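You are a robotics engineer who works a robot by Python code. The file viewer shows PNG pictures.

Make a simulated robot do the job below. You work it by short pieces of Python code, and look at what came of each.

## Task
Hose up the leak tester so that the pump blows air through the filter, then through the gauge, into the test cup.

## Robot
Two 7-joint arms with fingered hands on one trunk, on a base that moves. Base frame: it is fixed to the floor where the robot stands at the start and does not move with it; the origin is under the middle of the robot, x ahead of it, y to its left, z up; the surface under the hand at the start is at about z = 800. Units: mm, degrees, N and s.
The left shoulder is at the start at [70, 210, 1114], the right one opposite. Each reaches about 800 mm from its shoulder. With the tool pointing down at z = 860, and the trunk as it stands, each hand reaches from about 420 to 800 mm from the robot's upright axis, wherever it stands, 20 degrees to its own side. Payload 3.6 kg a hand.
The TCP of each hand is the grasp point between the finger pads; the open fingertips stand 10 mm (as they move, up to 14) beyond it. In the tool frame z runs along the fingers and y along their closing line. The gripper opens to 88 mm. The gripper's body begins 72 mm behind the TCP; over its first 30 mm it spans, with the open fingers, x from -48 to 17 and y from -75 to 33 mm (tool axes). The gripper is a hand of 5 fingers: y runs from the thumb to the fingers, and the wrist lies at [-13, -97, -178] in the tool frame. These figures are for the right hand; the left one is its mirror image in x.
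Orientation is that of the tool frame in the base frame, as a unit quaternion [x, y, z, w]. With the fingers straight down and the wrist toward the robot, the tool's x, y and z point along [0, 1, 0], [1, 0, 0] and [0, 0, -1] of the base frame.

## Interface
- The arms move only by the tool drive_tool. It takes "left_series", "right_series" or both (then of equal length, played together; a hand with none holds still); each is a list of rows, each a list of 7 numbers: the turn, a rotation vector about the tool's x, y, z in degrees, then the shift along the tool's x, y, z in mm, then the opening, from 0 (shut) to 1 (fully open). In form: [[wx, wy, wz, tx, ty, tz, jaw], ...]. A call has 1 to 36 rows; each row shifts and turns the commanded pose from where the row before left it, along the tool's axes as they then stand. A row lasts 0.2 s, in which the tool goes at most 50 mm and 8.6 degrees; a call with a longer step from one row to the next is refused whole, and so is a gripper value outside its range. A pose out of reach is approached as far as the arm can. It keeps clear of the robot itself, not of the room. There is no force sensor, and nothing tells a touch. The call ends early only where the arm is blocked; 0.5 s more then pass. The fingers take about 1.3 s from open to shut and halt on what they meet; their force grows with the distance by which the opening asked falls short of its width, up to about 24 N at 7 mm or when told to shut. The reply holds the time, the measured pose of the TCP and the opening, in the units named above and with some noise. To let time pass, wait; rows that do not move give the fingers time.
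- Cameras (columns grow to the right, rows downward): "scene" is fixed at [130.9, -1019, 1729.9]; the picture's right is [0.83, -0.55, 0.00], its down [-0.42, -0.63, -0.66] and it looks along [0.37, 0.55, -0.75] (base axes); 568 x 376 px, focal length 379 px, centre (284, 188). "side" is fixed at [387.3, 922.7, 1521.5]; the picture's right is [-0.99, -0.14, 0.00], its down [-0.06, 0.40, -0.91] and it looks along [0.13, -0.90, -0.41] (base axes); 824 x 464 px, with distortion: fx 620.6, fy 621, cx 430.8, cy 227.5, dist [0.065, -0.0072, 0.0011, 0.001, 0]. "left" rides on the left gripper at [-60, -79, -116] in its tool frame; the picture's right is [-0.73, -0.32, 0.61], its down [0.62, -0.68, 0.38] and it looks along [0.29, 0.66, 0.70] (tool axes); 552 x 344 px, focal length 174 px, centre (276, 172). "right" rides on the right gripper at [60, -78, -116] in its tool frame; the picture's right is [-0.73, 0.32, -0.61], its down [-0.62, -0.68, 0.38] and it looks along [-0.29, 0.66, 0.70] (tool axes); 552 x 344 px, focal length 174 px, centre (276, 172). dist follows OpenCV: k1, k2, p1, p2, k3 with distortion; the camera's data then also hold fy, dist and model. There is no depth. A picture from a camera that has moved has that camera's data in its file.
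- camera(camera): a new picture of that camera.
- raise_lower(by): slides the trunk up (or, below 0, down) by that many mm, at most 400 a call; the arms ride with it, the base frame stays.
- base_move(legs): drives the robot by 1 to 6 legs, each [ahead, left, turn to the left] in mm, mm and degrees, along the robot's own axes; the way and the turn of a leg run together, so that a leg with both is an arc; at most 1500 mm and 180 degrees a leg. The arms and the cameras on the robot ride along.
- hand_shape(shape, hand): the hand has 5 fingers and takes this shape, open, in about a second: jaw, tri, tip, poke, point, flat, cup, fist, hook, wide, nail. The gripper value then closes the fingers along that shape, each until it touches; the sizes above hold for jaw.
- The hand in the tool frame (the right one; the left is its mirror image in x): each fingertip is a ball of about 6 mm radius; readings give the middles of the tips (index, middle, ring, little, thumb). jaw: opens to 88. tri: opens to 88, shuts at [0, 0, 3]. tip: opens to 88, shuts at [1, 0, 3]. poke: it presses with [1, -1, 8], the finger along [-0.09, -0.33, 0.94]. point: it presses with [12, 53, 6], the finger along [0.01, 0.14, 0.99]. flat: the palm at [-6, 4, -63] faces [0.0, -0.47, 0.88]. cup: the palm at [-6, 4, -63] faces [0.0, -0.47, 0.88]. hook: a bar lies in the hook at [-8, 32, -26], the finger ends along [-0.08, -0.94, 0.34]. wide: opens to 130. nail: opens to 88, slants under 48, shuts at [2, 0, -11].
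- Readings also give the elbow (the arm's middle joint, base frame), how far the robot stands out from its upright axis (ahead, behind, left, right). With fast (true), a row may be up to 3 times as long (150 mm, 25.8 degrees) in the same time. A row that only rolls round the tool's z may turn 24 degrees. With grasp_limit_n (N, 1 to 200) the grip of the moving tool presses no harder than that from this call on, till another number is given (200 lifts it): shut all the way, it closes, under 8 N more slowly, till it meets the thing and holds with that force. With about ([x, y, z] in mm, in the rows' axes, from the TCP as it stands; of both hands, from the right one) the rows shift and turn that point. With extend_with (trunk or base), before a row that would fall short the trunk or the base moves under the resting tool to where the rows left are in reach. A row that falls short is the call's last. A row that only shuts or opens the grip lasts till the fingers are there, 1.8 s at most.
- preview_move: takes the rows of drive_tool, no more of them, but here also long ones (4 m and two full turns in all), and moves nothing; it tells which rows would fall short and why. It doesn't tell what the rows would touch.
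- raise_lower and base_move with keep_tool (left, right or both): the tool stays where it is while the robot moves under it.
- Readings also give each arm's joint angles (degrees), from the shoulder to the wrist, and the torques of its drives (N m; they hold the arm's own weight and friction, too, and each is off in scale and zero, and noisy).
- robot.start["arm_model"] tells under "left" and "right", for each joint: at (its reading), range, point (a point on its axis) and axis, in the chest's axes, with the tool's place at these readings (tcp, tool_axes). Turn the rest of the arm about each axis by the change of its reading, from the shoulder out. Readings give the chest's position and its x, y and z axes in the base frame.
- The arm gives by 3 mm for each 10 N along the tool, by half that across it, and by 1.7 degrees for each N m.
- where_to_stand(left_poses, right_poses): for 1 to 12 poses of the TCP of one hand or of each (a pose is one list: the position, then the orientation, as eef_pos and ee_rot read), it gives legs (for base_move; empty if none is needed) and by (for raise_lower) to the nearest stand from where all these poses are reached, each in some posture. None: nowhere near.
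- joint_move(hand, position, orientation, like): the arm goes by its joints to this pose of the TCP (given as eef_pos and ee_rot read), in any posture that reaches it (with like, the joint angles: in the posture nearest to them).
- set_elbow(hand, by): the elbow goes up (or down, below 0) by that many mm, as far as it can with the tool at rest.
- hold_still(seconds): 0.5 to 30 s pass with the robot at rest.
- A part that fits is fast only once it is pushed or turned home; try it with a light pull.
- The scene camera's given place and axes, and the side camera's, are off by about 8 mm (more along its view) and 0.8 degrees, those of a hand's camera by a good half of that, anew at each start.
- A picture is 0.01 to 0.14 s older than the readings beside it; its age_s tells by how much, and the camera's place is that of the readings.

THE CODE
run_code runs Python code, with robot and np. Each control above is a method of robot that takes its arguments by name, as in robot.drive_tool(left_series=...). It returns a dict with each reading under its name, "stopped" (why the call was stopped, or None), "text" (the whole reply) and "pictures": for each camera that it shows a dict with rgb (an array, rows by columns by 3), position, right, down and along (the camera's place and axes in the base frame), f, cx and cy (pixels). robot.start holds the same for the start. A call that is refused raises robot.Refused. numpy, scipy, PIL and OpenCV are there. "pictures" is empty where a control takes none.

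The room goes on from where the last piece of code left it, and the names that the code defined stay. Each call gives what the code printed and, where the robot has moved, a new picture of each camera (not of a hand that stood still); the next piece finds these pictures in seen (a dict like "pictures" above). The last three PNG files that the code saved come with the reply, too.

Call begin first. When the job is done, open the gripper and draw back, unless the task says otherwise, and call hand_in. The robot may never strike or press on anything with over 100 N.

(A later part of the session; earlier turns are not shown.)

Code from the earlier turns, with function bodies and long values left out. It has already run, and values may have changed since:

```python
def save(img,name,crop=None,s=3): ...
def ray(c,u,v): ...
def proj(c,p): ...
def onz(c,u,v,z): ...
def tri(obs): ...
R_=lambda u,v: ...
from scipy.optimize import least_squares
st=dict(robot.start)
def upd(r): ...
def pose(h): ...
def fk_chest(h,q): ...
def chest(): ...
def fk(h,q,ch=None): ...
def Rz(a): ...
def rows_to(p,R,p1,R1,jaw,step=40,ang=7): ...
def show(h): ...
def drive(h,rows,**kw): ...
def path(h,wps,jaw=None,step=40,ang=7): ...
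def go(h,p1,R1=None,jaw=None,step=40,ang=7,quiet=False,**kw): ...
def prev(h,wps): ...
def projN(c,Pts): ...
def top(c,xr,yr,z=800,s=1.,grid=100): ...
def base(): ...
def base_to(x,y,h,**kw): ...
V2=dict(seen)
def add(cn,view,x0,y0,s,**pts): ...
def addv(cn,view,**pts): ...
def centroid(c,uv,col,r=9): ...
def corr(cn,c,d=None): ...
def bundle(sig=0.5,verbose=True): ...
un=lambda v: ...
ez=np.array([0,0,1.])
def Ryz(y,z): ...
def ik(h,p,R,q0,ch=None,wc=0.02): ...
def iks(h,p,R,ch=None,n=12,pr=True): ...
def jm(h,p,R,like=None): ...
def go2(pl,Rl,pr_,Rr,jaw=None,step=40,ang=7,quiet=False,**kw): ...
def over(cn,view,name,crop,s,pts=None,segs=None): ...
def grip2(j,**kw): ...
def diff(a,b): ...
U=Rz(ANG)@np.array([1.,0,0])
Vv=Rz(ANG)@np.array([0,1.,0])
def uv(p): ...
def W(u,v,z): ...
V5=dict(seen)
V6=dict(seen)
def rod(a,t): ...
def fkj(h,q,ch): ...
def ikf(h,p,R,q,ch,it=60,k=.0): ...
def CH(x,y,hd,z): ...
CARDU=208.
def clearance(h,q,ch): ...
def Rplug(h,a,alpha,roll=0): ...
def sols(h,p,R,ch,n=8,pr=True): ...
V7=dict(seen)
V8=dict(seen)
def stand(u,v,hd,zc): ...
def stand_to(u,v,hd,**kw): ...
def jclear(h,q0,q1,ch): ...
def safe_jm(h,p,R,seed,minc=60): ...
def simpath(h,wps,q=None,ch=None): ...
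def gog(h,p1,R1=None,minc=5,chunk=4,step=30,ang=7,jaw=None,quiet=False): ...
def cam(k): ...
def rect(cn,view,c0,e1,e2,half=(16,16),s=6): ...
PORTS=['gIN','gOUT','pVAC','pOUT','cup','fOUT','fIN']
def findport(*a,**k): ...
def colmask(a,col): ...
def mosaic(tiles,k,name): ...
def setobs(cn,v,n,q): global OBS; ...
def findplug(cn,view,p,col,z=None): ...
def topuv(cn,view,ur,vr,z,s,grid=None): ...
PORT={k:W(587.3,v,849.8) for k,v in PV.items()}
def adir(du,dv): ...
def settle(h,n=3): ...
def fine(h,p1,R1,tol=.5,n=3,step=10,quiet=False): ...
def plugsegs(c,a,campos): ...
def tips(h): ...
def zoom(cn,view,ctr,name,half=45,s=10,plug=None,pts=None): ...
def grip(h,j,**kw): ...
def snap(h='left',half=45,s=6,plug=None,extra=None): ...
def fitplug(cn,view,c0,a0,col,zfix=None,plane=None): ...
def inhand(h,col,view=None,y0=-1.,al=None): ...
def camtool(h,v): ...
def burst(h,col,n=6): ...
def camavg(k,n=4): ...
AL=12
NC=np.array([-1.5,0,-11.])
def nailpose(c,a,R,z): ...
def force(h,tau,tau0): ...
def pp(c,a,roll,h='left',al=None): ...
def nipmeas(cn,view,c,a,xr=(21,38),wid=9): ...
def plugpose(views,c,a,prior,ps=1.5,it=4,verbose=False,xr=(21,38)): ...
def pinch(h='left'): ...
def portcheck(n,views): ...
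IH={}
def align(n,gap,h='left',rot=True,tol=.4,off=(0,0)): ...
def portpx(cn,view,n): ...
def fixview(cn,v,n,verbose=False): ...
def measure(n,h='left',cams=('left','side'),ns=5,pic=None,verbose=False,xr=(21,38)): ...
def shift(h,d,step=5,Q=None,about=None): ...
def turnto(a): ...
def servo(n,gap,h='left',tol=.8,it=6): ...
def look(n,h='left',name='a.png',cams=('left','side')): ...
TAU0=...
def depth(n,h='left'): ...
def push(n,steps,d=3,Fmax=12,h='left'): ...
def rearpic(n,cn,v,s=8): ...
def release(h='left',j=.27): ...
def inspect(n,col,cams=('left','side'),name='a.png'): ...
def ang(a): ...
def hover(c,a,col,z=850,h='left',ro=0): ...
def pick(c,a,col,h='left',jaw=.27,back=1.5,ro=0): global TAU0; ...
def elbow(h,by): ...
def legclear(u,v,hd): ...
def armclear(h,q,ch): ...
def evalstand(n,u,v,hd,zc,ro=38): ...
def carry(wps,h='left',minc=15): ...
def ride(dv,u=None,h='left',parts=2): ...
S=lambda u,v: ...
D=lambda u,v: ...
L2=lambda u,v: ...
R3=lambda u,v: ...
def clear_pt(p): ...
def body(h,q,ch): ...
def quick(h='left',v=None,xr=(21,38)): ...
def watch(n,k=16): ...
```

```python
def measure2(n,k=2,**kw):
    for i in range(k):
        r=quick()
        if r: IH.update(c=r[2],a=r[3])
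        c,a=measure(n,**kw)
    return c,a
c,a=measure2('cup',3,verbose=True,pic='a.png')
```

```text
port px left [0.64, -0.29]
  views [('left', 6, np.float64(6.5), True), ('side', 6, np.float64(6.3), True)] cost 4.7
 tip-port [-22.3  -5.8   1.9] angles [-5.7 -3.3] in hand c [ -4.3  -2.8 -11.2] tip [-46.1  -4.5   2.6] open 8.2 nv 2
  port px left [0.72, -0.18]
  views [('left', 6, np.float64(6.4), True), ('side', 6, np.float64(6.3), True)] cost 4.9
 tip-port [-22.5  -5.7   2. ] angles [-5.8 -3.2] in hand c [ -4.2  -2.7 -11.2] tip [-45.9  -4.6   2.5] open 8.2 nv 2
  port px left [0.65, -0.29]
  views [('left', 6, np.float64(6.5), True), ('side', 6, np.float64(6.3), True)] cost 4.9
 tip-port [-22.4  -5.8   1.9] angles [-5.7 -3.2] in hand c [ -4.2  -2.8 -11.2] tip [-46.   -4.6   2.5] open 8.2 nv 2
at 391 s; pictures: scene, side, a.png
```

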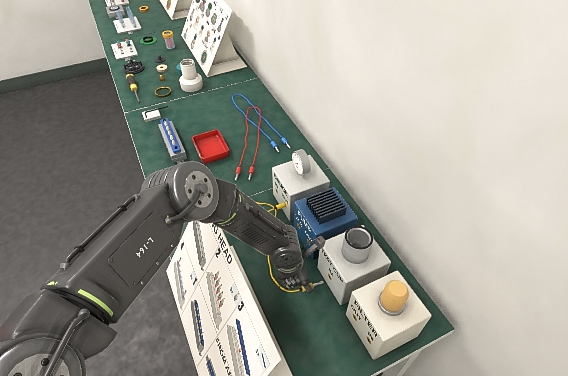

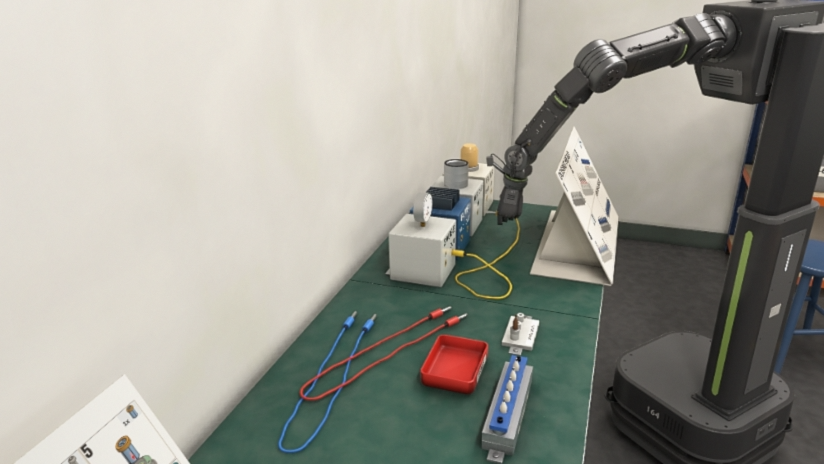

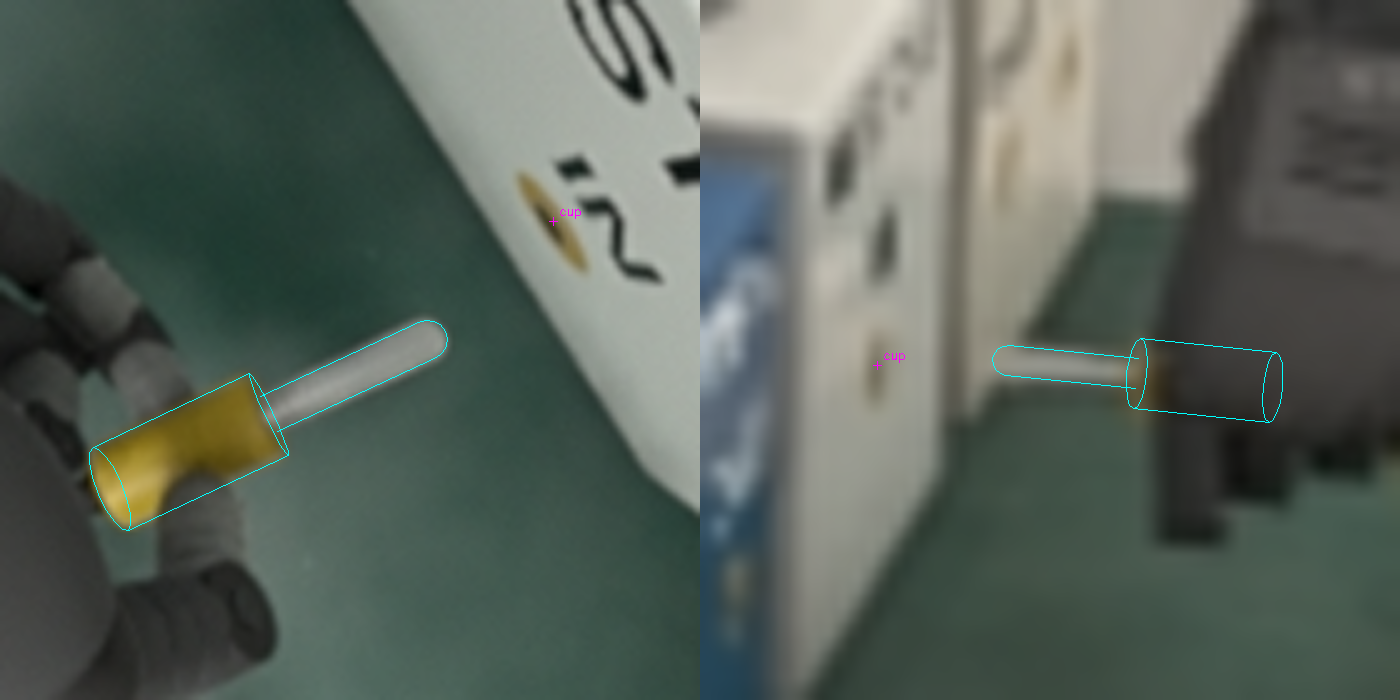

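```python
def avgviews(vs): v=dict(vs[0]);v['rgb']=np.mean([x['rgb'] for x in vs],0).round().astype('u1');return v
sidev=avgviews([V2['side'],V7['side'],V8['side'],V6['side'],V5['side']]);cur=camavg('side',8)
T=[]
for n in PORTS:
    o=[]
    for v in(sidev,cur):
        d=portpx('side',v,n);r=findport('side',v,n,PORT[n]);o.append((None if d is None else d.round(2).tolist(),None if r is None else (r[1]-proj(corr('side',v),PORT[n])).round(2).tolist()))
    print(n,o)
    T.append(over('side',sidev,None,tuple(np.r_[proj(corr('side',sidev),PORT[n]).astype(int)-7,proj(corr('side',sidev),PORT[n]).astype(int)+7]),16,{'':PORT[n]}))
mosaic(T,7,'a.png')
```

```text
gIN [([0.81, -3.09], [-0.03, -0.2]), ([1.89, -3.41], [0.01, -0.16])]
gOUT [([-1.24, 2.71], [-0.13, 0.03]), ([3.07, 0.17], [0.2, 0.53])]
pVAC [([-3.26, 0.03], [0.13, -0.15]), ([-3.01, -0.09], [0.13, -0.24])]
pOUT [([3.91, 0.3], [0.26, -0.29]), ([3.87, 0.29], [0.25, -0.46])]
cup [(None, [-0.01, 0.38]), (None, [-0.01, 0.58])]
fOUT [([2.24, -2.96], [-0.04, 1.46]), ([2.29, -2.98], [0.0, 1.6])]
fIN [(None, [0.15, 0.18]), (None, [0.15, 0.14])]
at 391 s; pictures: a.png
```

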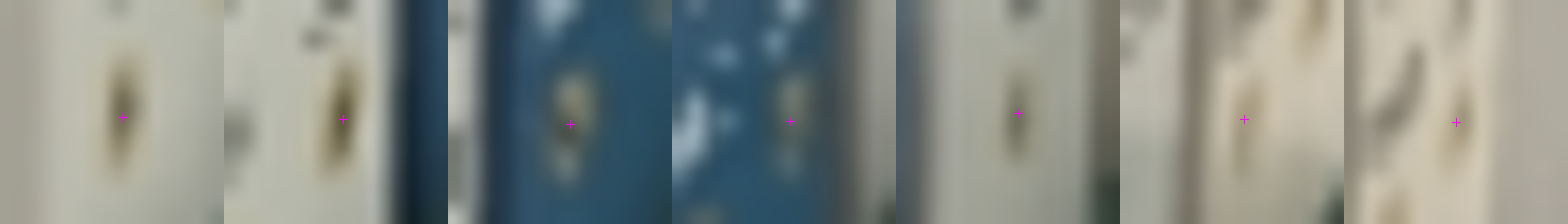

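```python
shift('left',PORT['cup']-25*U-(c+44*a),Q=turnto(a),about=c+44*a);print(clearance('left',st['left_joint angles'],chest()))
for dz in(0,1.2,1.2,-3.6):
    if dz: shift('left',dz*ez)
    c,a=measure2('cup',1,verbose=True,pic='a.png')
```

```text
(14, 'fore', 'card')
  port px left [0.59, -0.48]
  views [('left', 6, np.float64(6.4), True), ('side', 6, np.float64(6.1), True)] cost 1.8
 tip-port [-25.7  -1.   -0.2] angles [-1.1  0.8] in hand c [ -4.   -2.4 -11.1] tip [-45.8  -5.1   2.4] open 8.2 nv 2
  port px left [1.55, -1.56]
  views [('left', 6, np.float64(6.4), True), ('side', 6, np.float64(5.9), True)] cost 0.4
 tip-port [-25.5  -0.7   2.1] angles [-0.8  2.5] in hand c [ -3.9  -2.3 -10.8] tip [-46.   -5.6   1.7] open 8.2 nv 2
  port px left [-0.83, -1.39]
  views [('left', 6, np.float64(6.4), True), ('side', 6, np.float64(6.4), True)] cost 5.9
 tip-port [-24.8  -0.9   2.4] angles [-0.7  2.7] in hand c [ -4.   -2.3 -10.8] tip [-46.1  -5.7   1.4] open 8.2 nv 2
  port px left [0.55, -0.14]
  views [('left', 6, np.float64(6.4), True), ('side', 6, np.float64(5.8), False)] cost 0.4
 tip-port [-25.7  -1.6  -0.7] angles [-1.3  1.8] in hand c [ -3.9  -2.3 -11.1] tip [-45.8  -5.5   1.9] open 8.2 nv 2
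at 396 s; pictures: scene, left, side, a.png
```

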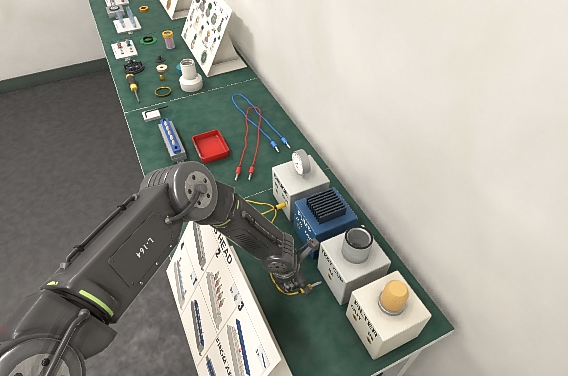

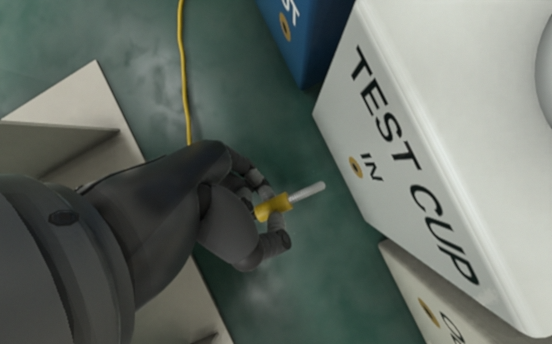

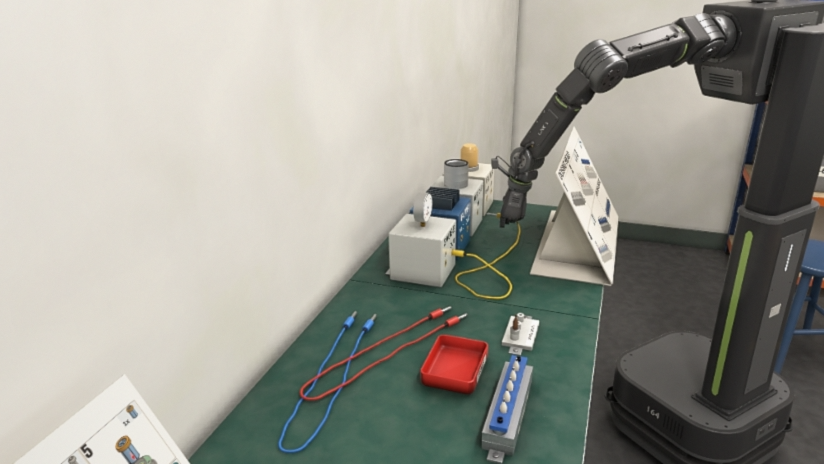

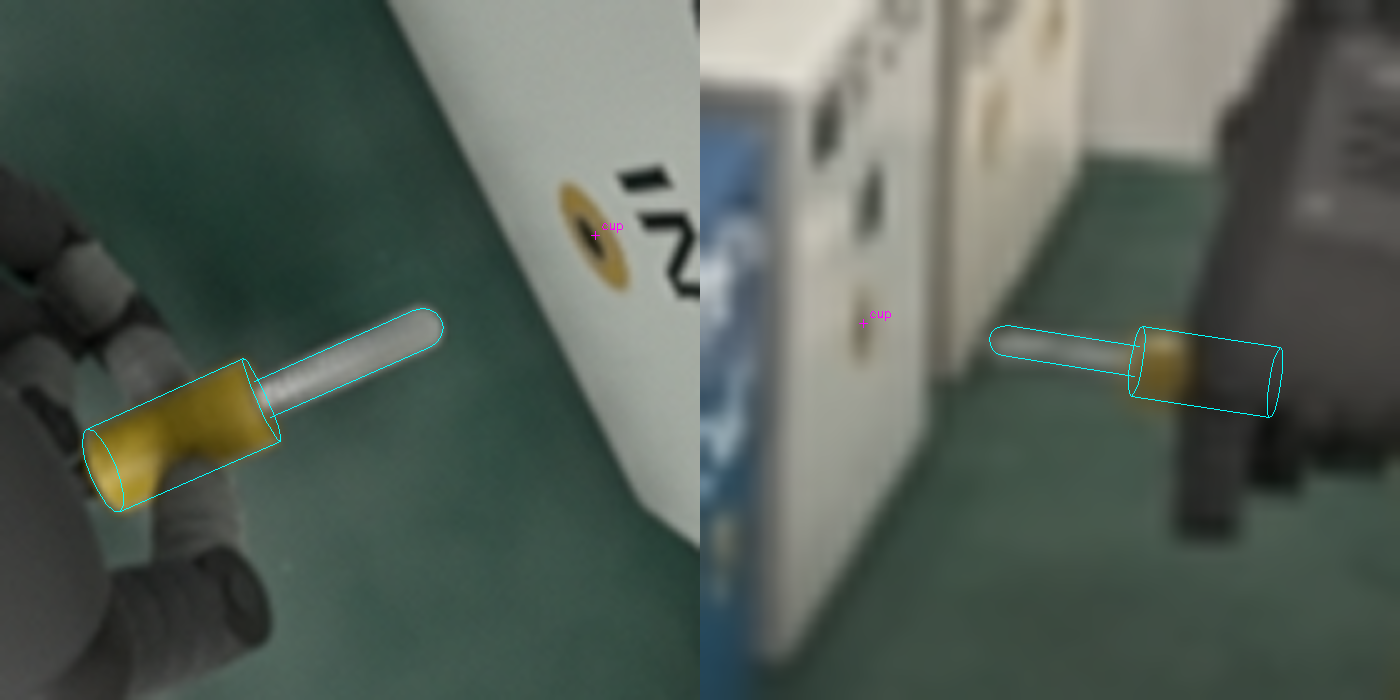

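```python
def enter(n,gap=10,dep=7):
    global TAU0
    if not servo(n,gap): return False
    TAU0=np.array(st['left_joint torques']);r=quick()
    shift('left',(IH['gap']+dep)*U,step=6);IH.update(c=r[2],a=r[3]);look(n);return True
enter('cup')
```

```text
servo [-15.7  -1.5  -0.6] [-1.3  1.9]
  servo [-0.9  1.4  0.6] [-1.   1.5]
  servo [ 0.5 -0.4 -1.4] [-1.1  1.6]
  servo [-0.3  0.2  2.5] [-1.1  1.7]
  servo [ 0.2 -1.1 -1. ] [-1.2  1.8]
  servo [ 0.1 -0.2 -1.2] [-1.2  1.8]
at 400 s; pictures: scene, left, side
```

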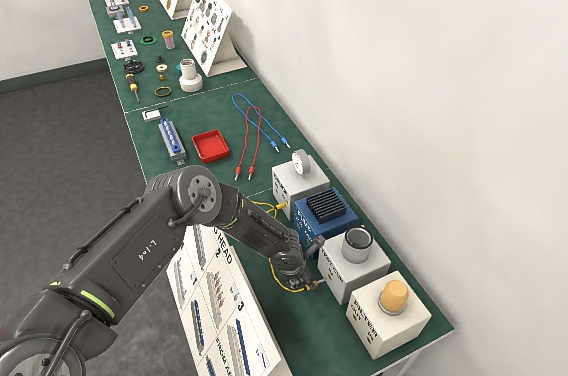

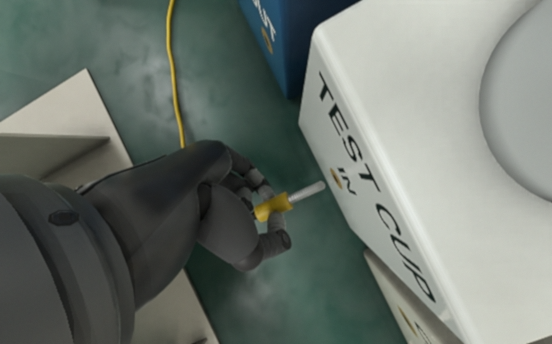

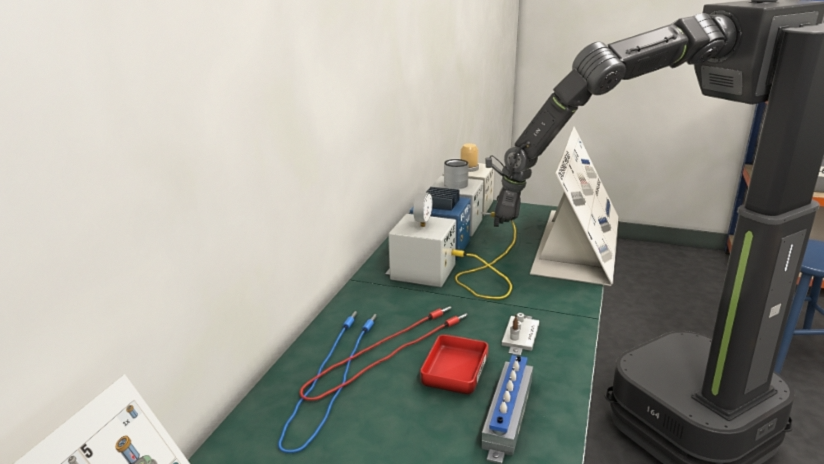

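```python
def servo(n,gap,h='left',tol=.8,it=8,off=(0,0)):
    est=None;tgt=PORT[n]-gap*U+off[0]*Vv+off[1]*ez;prevtip=None
    for i in range(it):
        v=fixview(h,cam(h),n);r=quick(h,v,xr=(19,36))
        if r is None: print(' lost');return False
        e=uv(r[0]+44*r[1]-tgt);tipt=r[2]+44*r[3]
        if est is None: est=e
        else:
            est=est+uv(pose(h)[1]@(tipt-prevtip));k=np.array([.6,.7,max(.35,1/(i+1))]);est=est+k*(e-est)
        prevtip=tipt;print('  servo',e,'est',est,np.degrees(uv(r[1])[1:]))
        if i>=2 and np.hypot(est[1],est[2])<tol and abs(e[1])<1.2 and abs(est[0])<2.5: IH['gap']=gap-est[0];IH['res']=est;return True
        shift(h,-W(*est));est=est*0
    return False
def enter(n,gap=10,dep=7,off=(0,0)):
    global TAU0
    if not servo(n,gap,off=off): return False
    TAU0=np.array(st['left_joint torques']);r=quick(xr=(19,36));e=IH['res']
    shift('left',W(IH['gap']+dep,-e[1],-e[2]),step=6)
    if r: IH.update(c=r[2],a=r[3])
    look(n);return True
print(clearance('left',st['left_joint angles'],chest()));enter('cup')
```

```text
(24, 'fore', 'card')
  servo [ 0.8  0.  -0.4] est [ 0.8  0.  -0.4] [-0.9  1.6]
  servo [ 0.9 -0.1  0.1] est [ 0.5 -0.1  0.1] [-1.1  1.7]
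  servo [-0.5  0.8  0.1] est [-0.3  0.6 -0. ] [-1.1  1.7]
 rigid tip-port [ 7.   0.5 -1. ] open 8.2 [[-3.0, 9.8, -10.4], [-1.7, -13.3, -11.8]] F [ 0.7  0.3 -1.3] q [41.0, 83.0, -99.0, 67.0, 110.0, -23.0, 118.0]
at 402 s; pictures: scene, left, side, a.png
```

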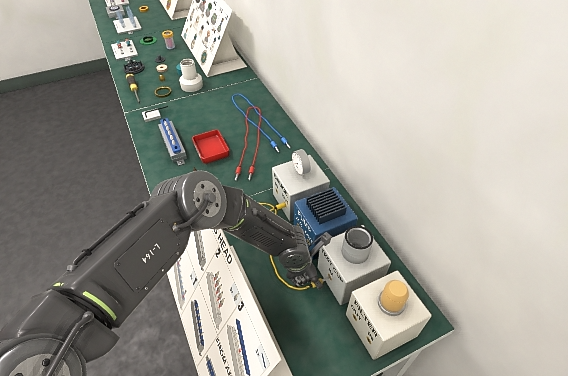

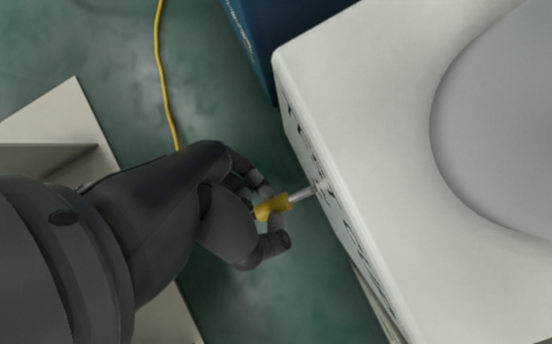

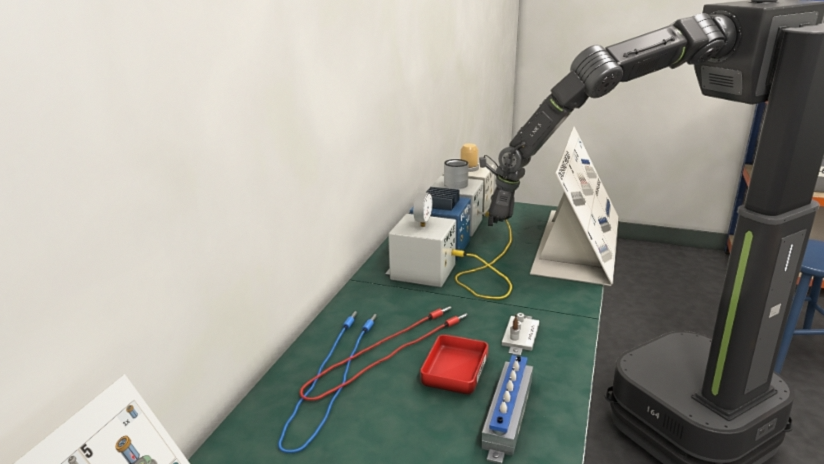

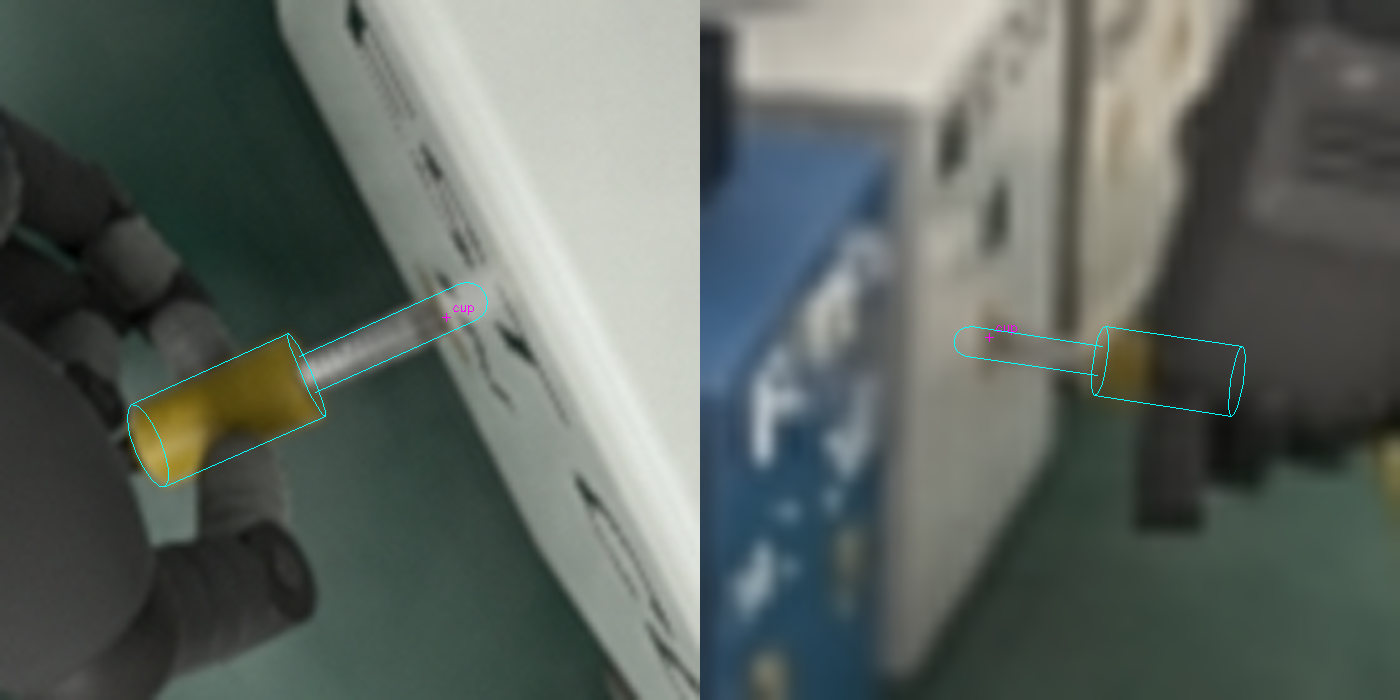

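```python
def Fu(h='left'): return force(h,st[h+'_joint torques'],TAU0)[0]
def seat(n,col):
    push(n,2,d=3.5,Fmax=5)
    grip('left',0.,grasp_limit_n=15);push(n,2,d=3,Fmax=12);grip('left',0.,grasp_limit_n=200)
    T=[]
    for i in range(16):
        d=depth(n)[0];push(n,1,d=3 if d<26 else 1.8,Fmax=99)
        if i%3==0: T.append(rearpic(n,'left',cam('left')))
        if Fu()>13 or depth(n)[0]>37.5 or st['left_opening']<2: break
    T.append(rearpic(n,'left',cam('left')));T.append(rearpic(n,'scene',camavg('scene')));mosaic(T,3,'b.png')
    print('clear',clearance('left',st['left_joint angles'],chest()))
def pulltest(n):
    for i in range(9):
        push(n,1,d=-3 if Fu()>4 else -2,Fmax=99)
        if Fu()<-2.0: break
    shift('left',2.5*U)
seat('cup','y')
```

```text
[11.7 -0.1  0.3] F [2.3 0.9 0. ] open 8.3 [[-3.0, 9.8, -10.4], [-1.5, -12.8, -12.4]]
   [12.8  0.1 -0.5] F [ 4.5  0.9 -0.5] open 8.9 [[-3.0, 9.8, -10.4], [-1.6, -12.7, -10.9]]
   [16.8 -1.6 -0.4] F [ 3.   1.  -0.5] open 7.7 [[-2.9, 7.4, -11.3], [-2.0, -12.6, -11.6]]
   [18.5 -0.6 -0. ] F [ 3.   1.1 -0.2] open 7.7 [[-3.2, 8.5, -11.0], [-3.0, -12.3, -12.0]]
   [20.2 -0.8  2. ] F [4.6 2.6 0.5] open 7.4 [[-2.3, 8.4, -11.2], [-3.0, -12.3, -12.0]]
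   [22.3  0.2  2.1] F [6.8 3.3 1.2] open 7.3 [[-2.3, 8.4, -11.2], [-1.6, -11.8, -12.2]]
   [24.8 -1.3  0.1] F [9.4 3.4 1.2] open 7.4 [[-2.3, 8.4, -11.2], [-1.6, -11.8, -12.2]]
   [27.7 -0.2  0.7] F [7.5 3.3 1. ] open 7.4 [[-2.3, 8.4, -11.2], [-1.6, -11.8, -12.2]]
   [29.6 -1.3  1.1] F [7.8 3.5 0.6] open 7.4 [[-2.3, 8.4, -11.2], [-1.6, -11.8, -12.2]]
   [31.4 -0.7  0.9] F [7.3 3.2 0.8] open 7.4 [[-2.3, 8.4, -11.2], [-1.6, -11.8, -12.2]]
   [33.4 -0.8  0.3] F [7.6 2.4 2.1] open 7.4 [[-2.3, 8.4, -11.2], [-1.9, -10.9, -11.9]]
   [33.9 -0.7  0.2] F [9.8 3.  2.3] open 7.4 [[-2.3, 8.4, -11.2], [-1.9, -10.9, -11.9]]
   [37.9 -0.8  0.3] F [9.4 1.7 2.2] open 7.7 [[-2.3, 8.4, -11.2], [0.7, -11.0, -13.6]]
clear (11, 'cam', 'tops')
at 419 s; pictures: scene, right, left, side, b.png
```

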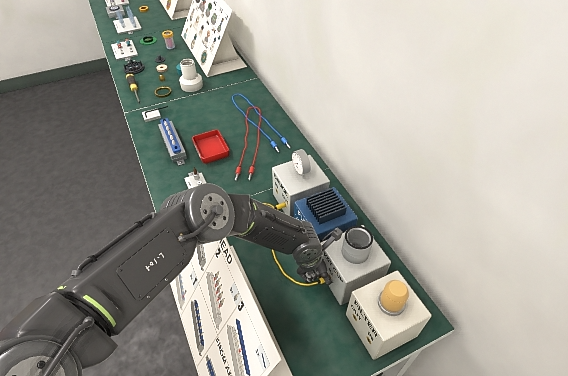

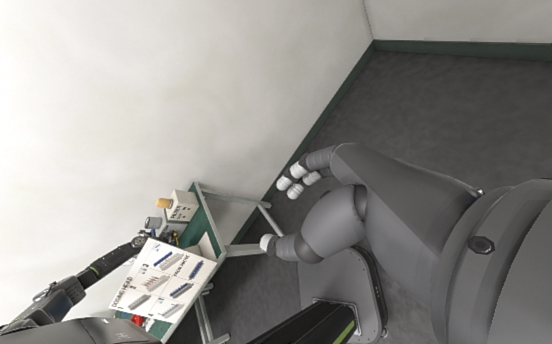

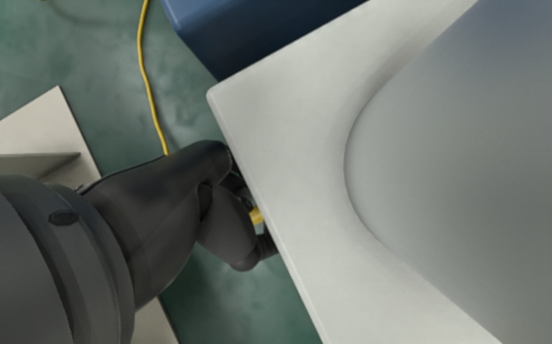

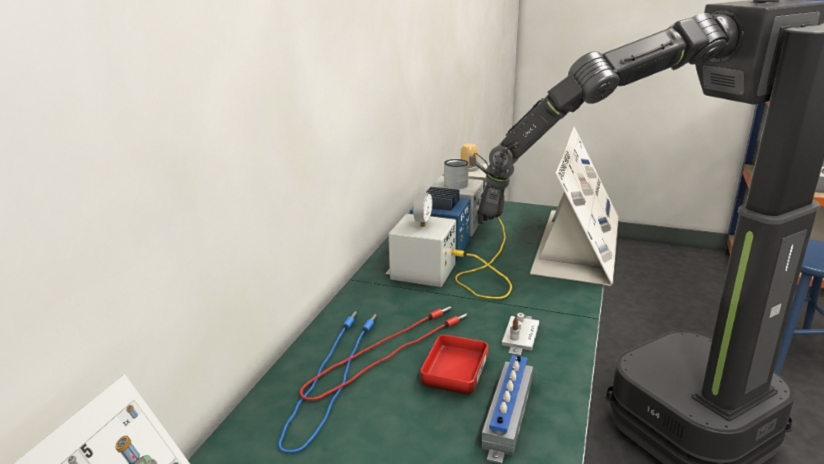

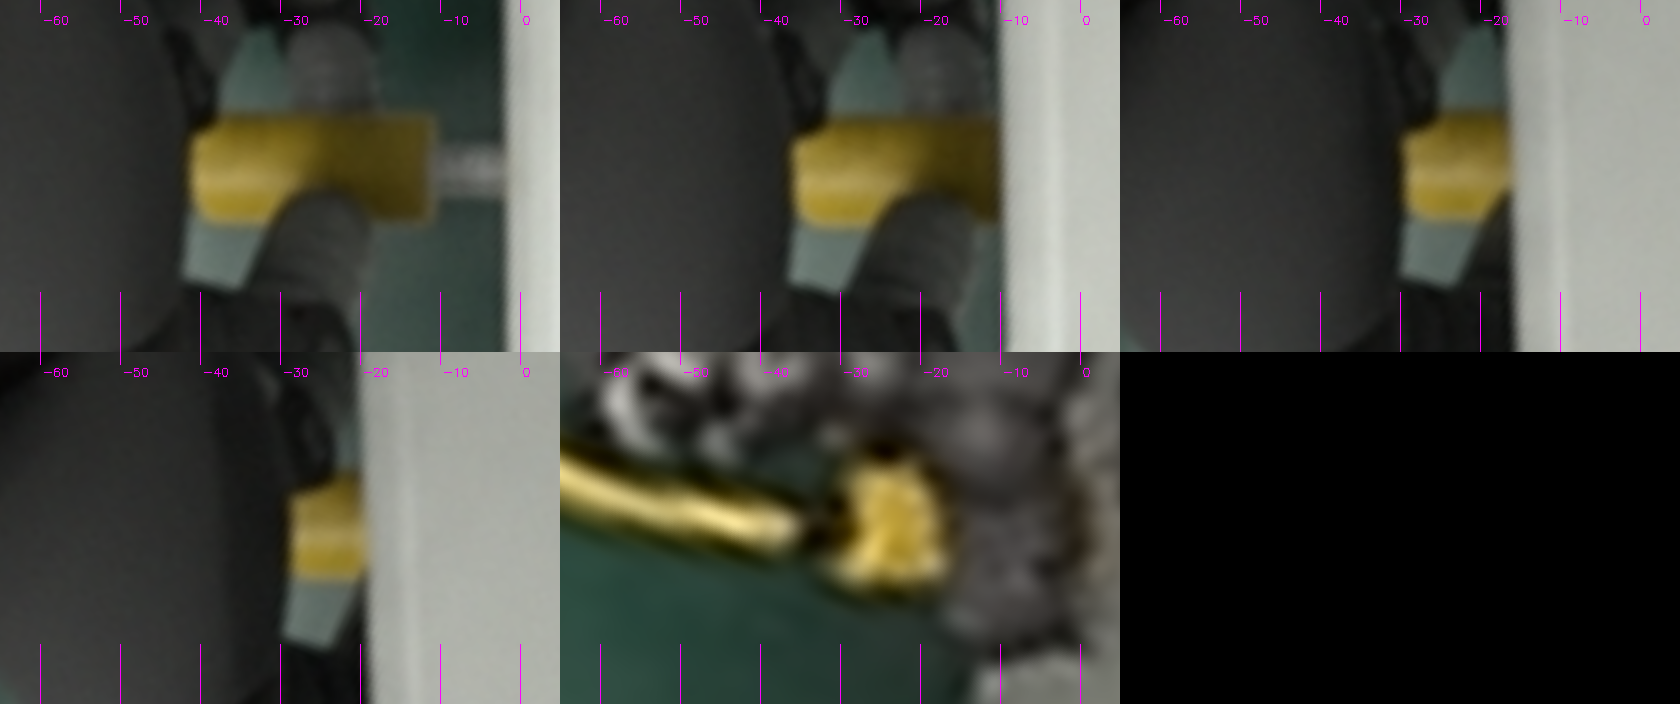

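```python
push('cup',2,d=1.5,Fmax=12);pulltest('cup')
def release(h='left',j=.27):
    grip(h,j);p,R=pose(h)
    drive(h,path(h,[(p-8*U,R),(p-16*U-30*R[:,2],R),(p-45*U-35*R[:,2]+[0,0,20],R)],None,8));settle(h,1);print(uv(pose(h)[0]),np.round(st[h+'_joint angles']),clearance(h,st[h+'_joint angles'],chest()))
release();inspect('cup','y',('left','side','scene'))
```

```text
[38.2 -1.3  2.1] F [10.2  1.7  3. ] open 7.6 [[-2.3, 8.4, -11.2], [0.7, -11.0, -13.6]]
   [40.  -1.1  1.3] F [10.4  2.9  2.9] open 7.0 [[-2.3, 8.4, -11.2], [3.3, -11.4, -12.6]]
   [39.4 -0.6  2. ] F [6.7 1.3 1.6] open 6.9 [[-2.3, 8.4, -11.2], [2.4, -11.4, -13.1]]
   [37.  -0.6  1.1] F [ 3.6  1.  -0.2] open 6.9 [[-2.3, 8.4, -11.2], [1.2, -12.0, -13.2]]
   [36.8 -1.8  1. ] F [ 1.7  0.2 -1.2] open 7.2 [[-2.3, 8.4, -11.2], [1.2, -12.0, -13.2]]
   [36.  -0.8  0.3] F [-1.1 -0.7 -1.9] open 7.1 [[-2.3, 8.4, -11.2], [0.3, -11.8, -12.8]]
   [34.6 -1.2  1.5] F [-2.6 -0.4 -3. ] open 7.0 [[-2.3, 8.4, -11.2], [0.3, -11.8, -12.8]]
[ 523.1 -596.9  882.9] [ 39.  94. -96.  81. 103. -23. 125.] (40, 'fore', 'card')
at 432 s; pictures: scene, right, left, side, a.png
```

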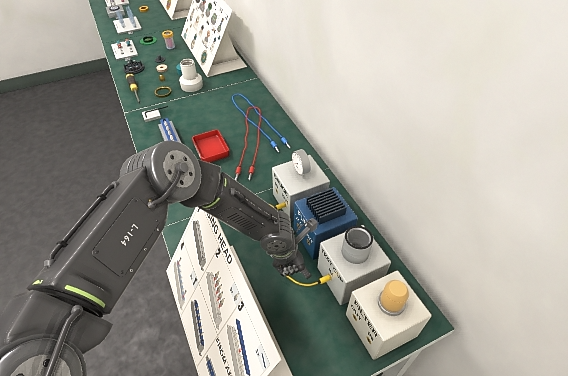

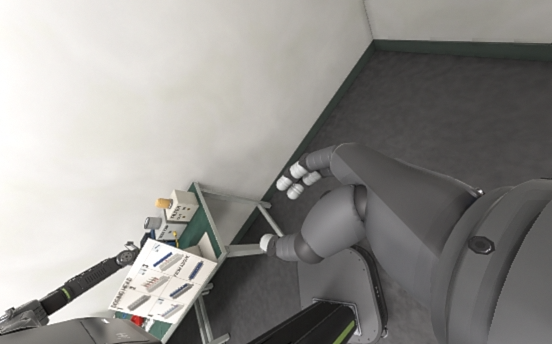

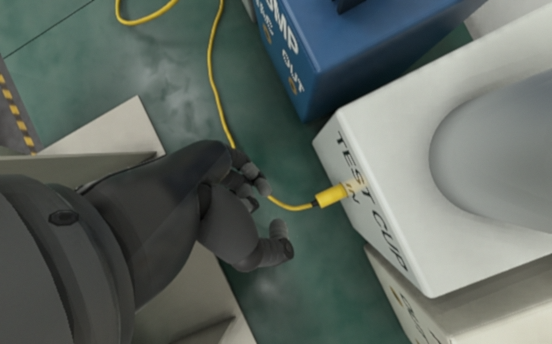

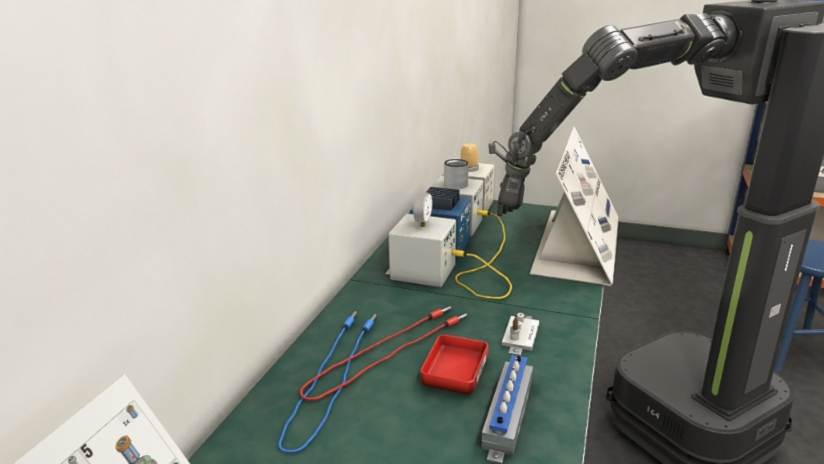

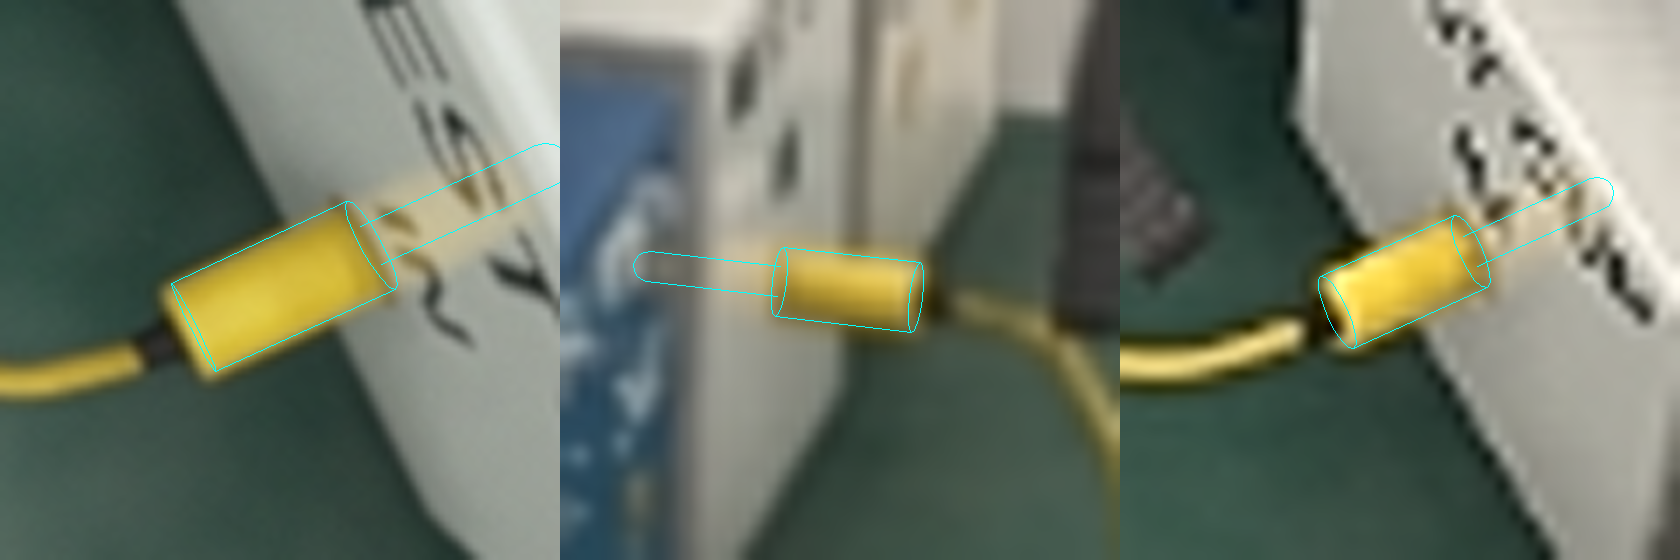

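```python
ok=gog('left',*pp(W(525,-600,930),U,40),minc=15)
ok=ok and ride(330,-103,parts=1) and ride(230,-75,parts=1)
ar=adir(-.53,-.85);cr1=W(523.5,-112,807.2)
if ok:
    ok=gog('left',*pp(W(510,-100,910),Rz(-60)@U,38),minc=20) and gog('left',*pp(W(520,-110,890),ar,25),minc=20)
if ok: r=hover(cr1,ar,'r',855)
print(uv(np.array(st['left_elbow'])))
```

```text
left uv [ 526.3 -605.4  921.3] err [ 0.5  1.7 -0.2] q [42.0, 99.0, -91.0, 83.0, 106.0, -33.0, 116.0] (73, 'fore', 'card')
ride clear (73, 'fore', 'card') leg 20
base [-194.5 -545.3  -48.6] None
[ 523.5 -278.1  920.6] 24.7
ride clear (89, 'palm', 'box') leg 144
base [-125.  -325.3  -48.6] None
[561.2 -49.7 921. ] 24.7
left uv [ 502.4 -104.8  901.5] err [-2.1 -0.6  0.2] q [44.0, 96.0, -92.0, 87.0, 110.0, -35.0, 56.0] (109, 'knuckle', 'table')
left uv [ 518.  -109.2  880.1] err [ 2.4 -1.   0.1] q [44.0, 89.0, -91.0, 78.0, 122.0, -34.0, -18.0] (95, 'knuckle', 'table')
left uv [ 520.3 -111.7  848.4] err [-2.8  1.   4.5] q [97.0, 99.0, -148.0, 86.0, 165.0, -13.0, -69.0] (72, 'knuckle', 'table')
plug [ 524.3 -110.9  807.2] -122.1 len 20.25
[ 292.1   32.  1253.4]
at 449 s; pictures: scene, right, left, side, a.png
```

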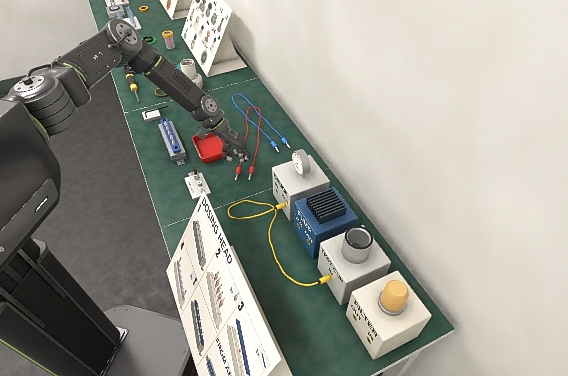

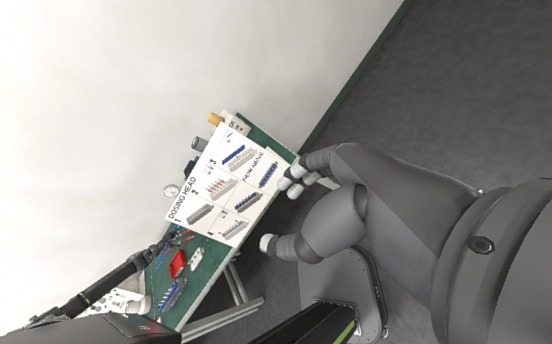

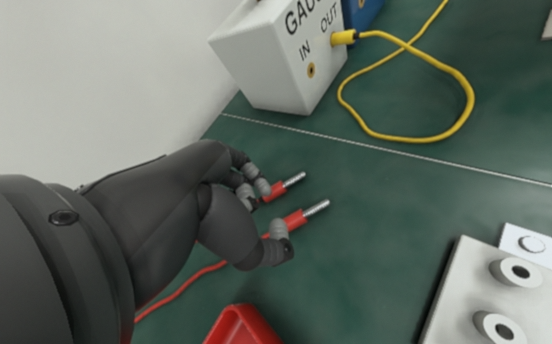

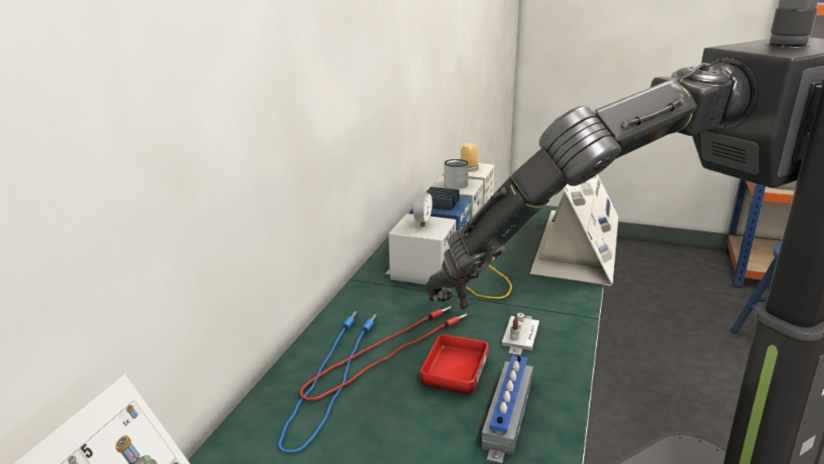

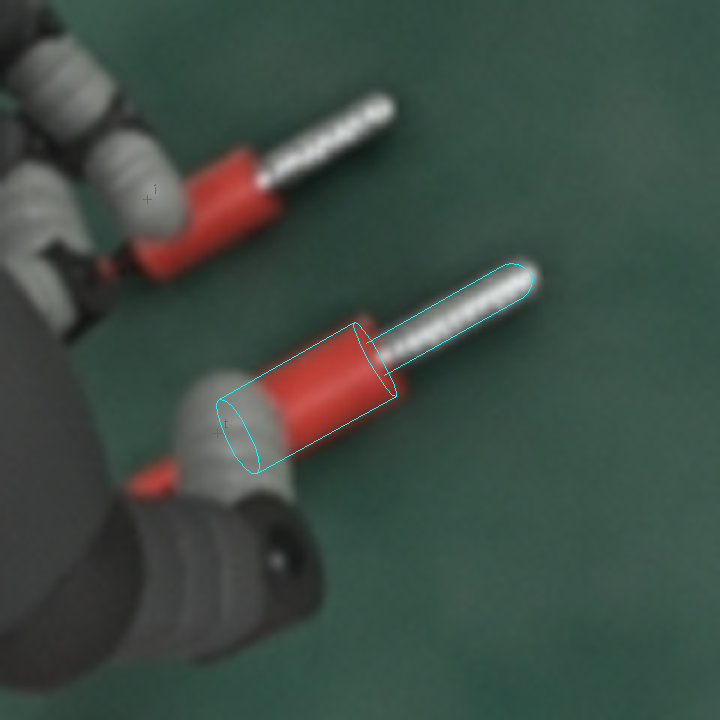

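```python
print(st['chest position'])
elbow('left',-70)
import inspect as _i
def pick(c,a,col,h='left',jaw=.27,back=1.5,ro=0,N=8):
    global TAU0
    Rg=Rplug(h,a,AL,ro);grip(h,jaw)
    if not gog(h,nailpose(c-(back-1.5)*a,a,Rg,826),Rg,minc=10,quiet=True): return False
    fine(h,nailpose(c-(back-1.5)*a,a,Rg,811),Rg,n=2,step=5,tol=.8);TAU0=np.array(st[h+'_joint torques']);T=[snap(plug=(c,a))]
    shift(h,-3*ez)
    for i in range(6):
        upd(robot.hold_still(seconds=.5));p,R=pose(h);F=force(h,st[h+'_joint torques'],TAU0);zc=(p+R@NC)[2];print('  down',uv(p+R@NC),F)
        if (F[2]<-2 and zc<808.5) or zc<805.3 or np.linalg.norm(F)>6: break
        shift(h,-1.3*ez)
    grip(h,0.,grasp_limit_n=5);upd(robot.hold_still(seconds=1));grip(h,0.,grasp_limit_n=N);upd(robot.hold_still(seconds=1));T.append(snap())
    shift(h,18*ez,step=8);upd(robot.hold_still(seconds=1));print(st[h+'_opening'],[st[h+'_fingertips'][k] for k in(0,4)]);T.append(snap())
    mosaic(T,3,'a.png');IH.clear();IH.update(c=np.array([-2.,-3,-11]),a=np.array([-np.cos(np.radians(AL)),0,np.sin(np.radians(AL))]))
    return st[h+'_opening']>4
print(pick(*r,'r',N=12))
```

```text
[-123.5, -324.6, 1277.7]
elbow [ 292.1   32.  1253.4] [96.0, 99.0, -148.0, 86.0, 165.0, -13.0, -69.0] (72, 'knuckle', 'table')
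NOT MOVED {'q': [93.0, 95.0, -147.0, 86.0, 164.0, -8.0, -66.0], 'clear': (65, 'knuckle', 'table'), 'margin': 0, 'err': np.float64(31.2)}
False
at 450 s; pictures: scene, side
```

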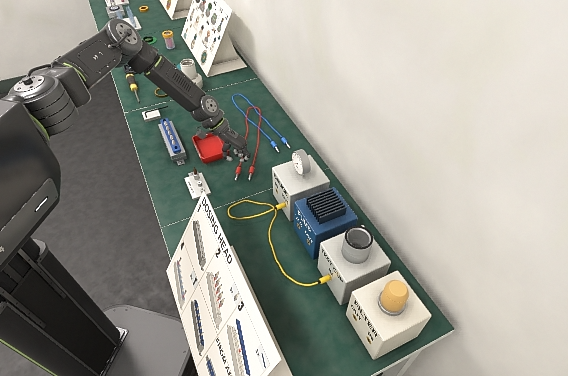

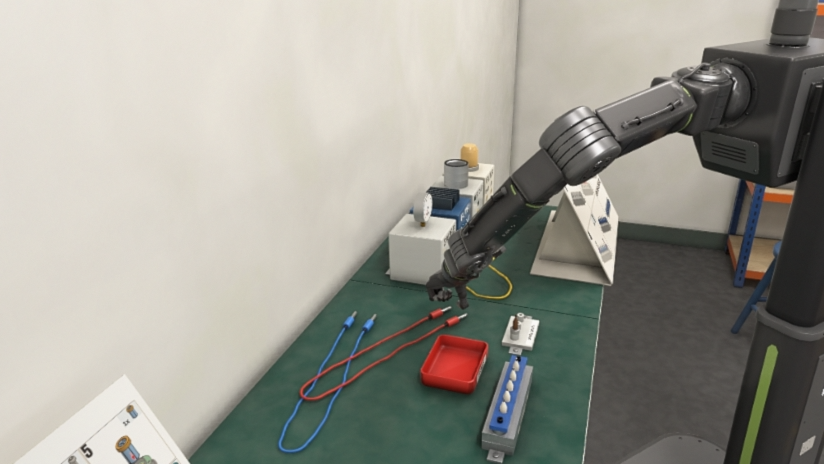

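```python
p_,R_2=pp(W(520,-110,885),ar,28)
drive('left',path('left',[(p_,R_2)],None,15,4));show('left')
upd(robot.raise_lower(by=30));elbow('left',-130)
r=hover(r[0],r[1],'r',850);print(uv(np.array(st['left_elbow'])),st['chest position'])
```

```text
left p [ 491.9 -185.1  875.2] x [0.56, 0.81, -0.18] z [-0.49, 0.15, -0.86] open 24.3 q [67.3, 91.7, -109.6, 80.5, 115.5, -41.4, -11.7] elbow [325.3, -47.7, 1262.4] stop None
elbow [ 319.9    4.7 1289.6] [69.0, 92.0, -110.0, 81.0, 115.0, -42.0, -11.0] (119, 'knuckle', 'table')
NOT MOVED {'q': [93.0, 94.0, -147.0, 87.0, 164.0, -8.0, -66.0], 'clear': (82, 'knuckle', 'table'), 'margin': 0, 'err': np.float64(32.1)}
[ 319.9    4.7 1289.6] [-122.5, -323.8, 1304.2]
at 455 s; pictures: scene, right, left, side
```

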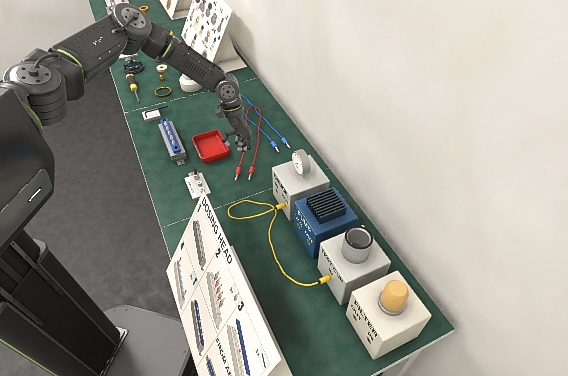

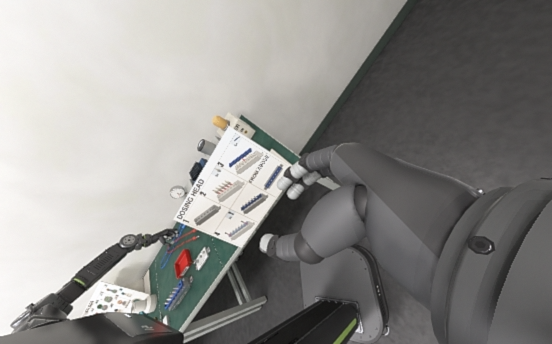

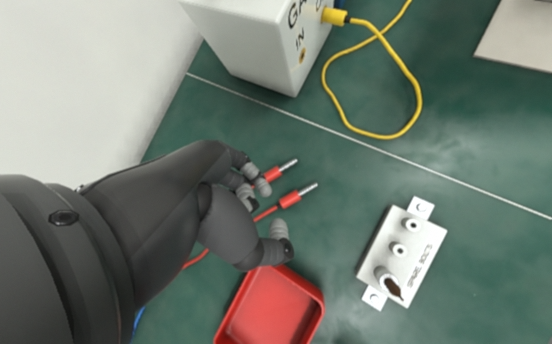

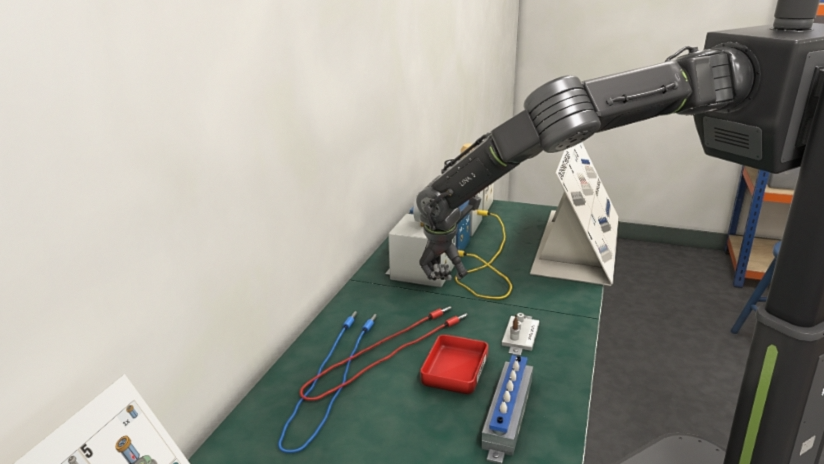

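```python
cr1=W(524.3,-110.9,807.2);ar=Rz(-122.1)@U
ch=chest();pk=(nailpose(cr1,ar,Rplug('left',ar,AL,0),806),Rplug('left',ar,AL,0))
for seed in([-5,65,-20,80,110,-45,-50],[-20,55,10,80,100,-50,-50],[15,70,-45,80,130,-35,-60]):
    q,e,m=ikf('left',*pk,seed,ch);print(q.round(),e,m,clearance('left',q,ch),uv(fkj('left',q,ch)[2][3]))
gog('left',*pp(W(520,-110,980),ar,28))
def safe_jm(h,p,R,seed,minc=40,k=0):
    ch=chest();q,e,m=ikf(h,np.array(p,float),R,seed,ch,k=k);c=jclear(h,st[h+'_joint angles'],q,ch)
    print('target q',q.round(),'err',round(e,1),'margin',round(m),'clear',c)
    if e<2 and c[0]>minc: return jm(h,p,R,q)
    print('NOT MOVED')
safe_jm('left',*pp(W(520,-110,960),ar,12),[-10,75,-5,95,100,-55,-25]);
```

```text
[-29.  61.  -3.  68. 128. -24. -56.] 0.010753590131940055 36.195941968513864 (19, 'knuckle', 'table') [ 252.    16.4 1160.1]
[-27.  49.  15.  68.  99. -37. -45.] 0.04759234608101494 38.938427905478136 (19, 'knuckle', 'table') [ 217.4    1.5 1115.1]
[-24.  71. -22.  68. 164. -18. -79.] 0.0053418269364819354 0.00589173647480834 (19, 'knuckle', 'table') [ 283.4   13.  1190.8]
left uv [ 512.1 -108.7  969.2] err [-3.  -0.8 -1. ] q [74.0, 100.0, -104.0, 89.0, 106.0, -53.0, -5.0] (166, 'knuckle', 'box')
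target q [-54.  62.  42.  93.  89. -53. -10.] err 0.0 margin 12 clear (10, 'tcp', 'box')
NOT MOVED
at 456 s; pictures: scene, left, side
```

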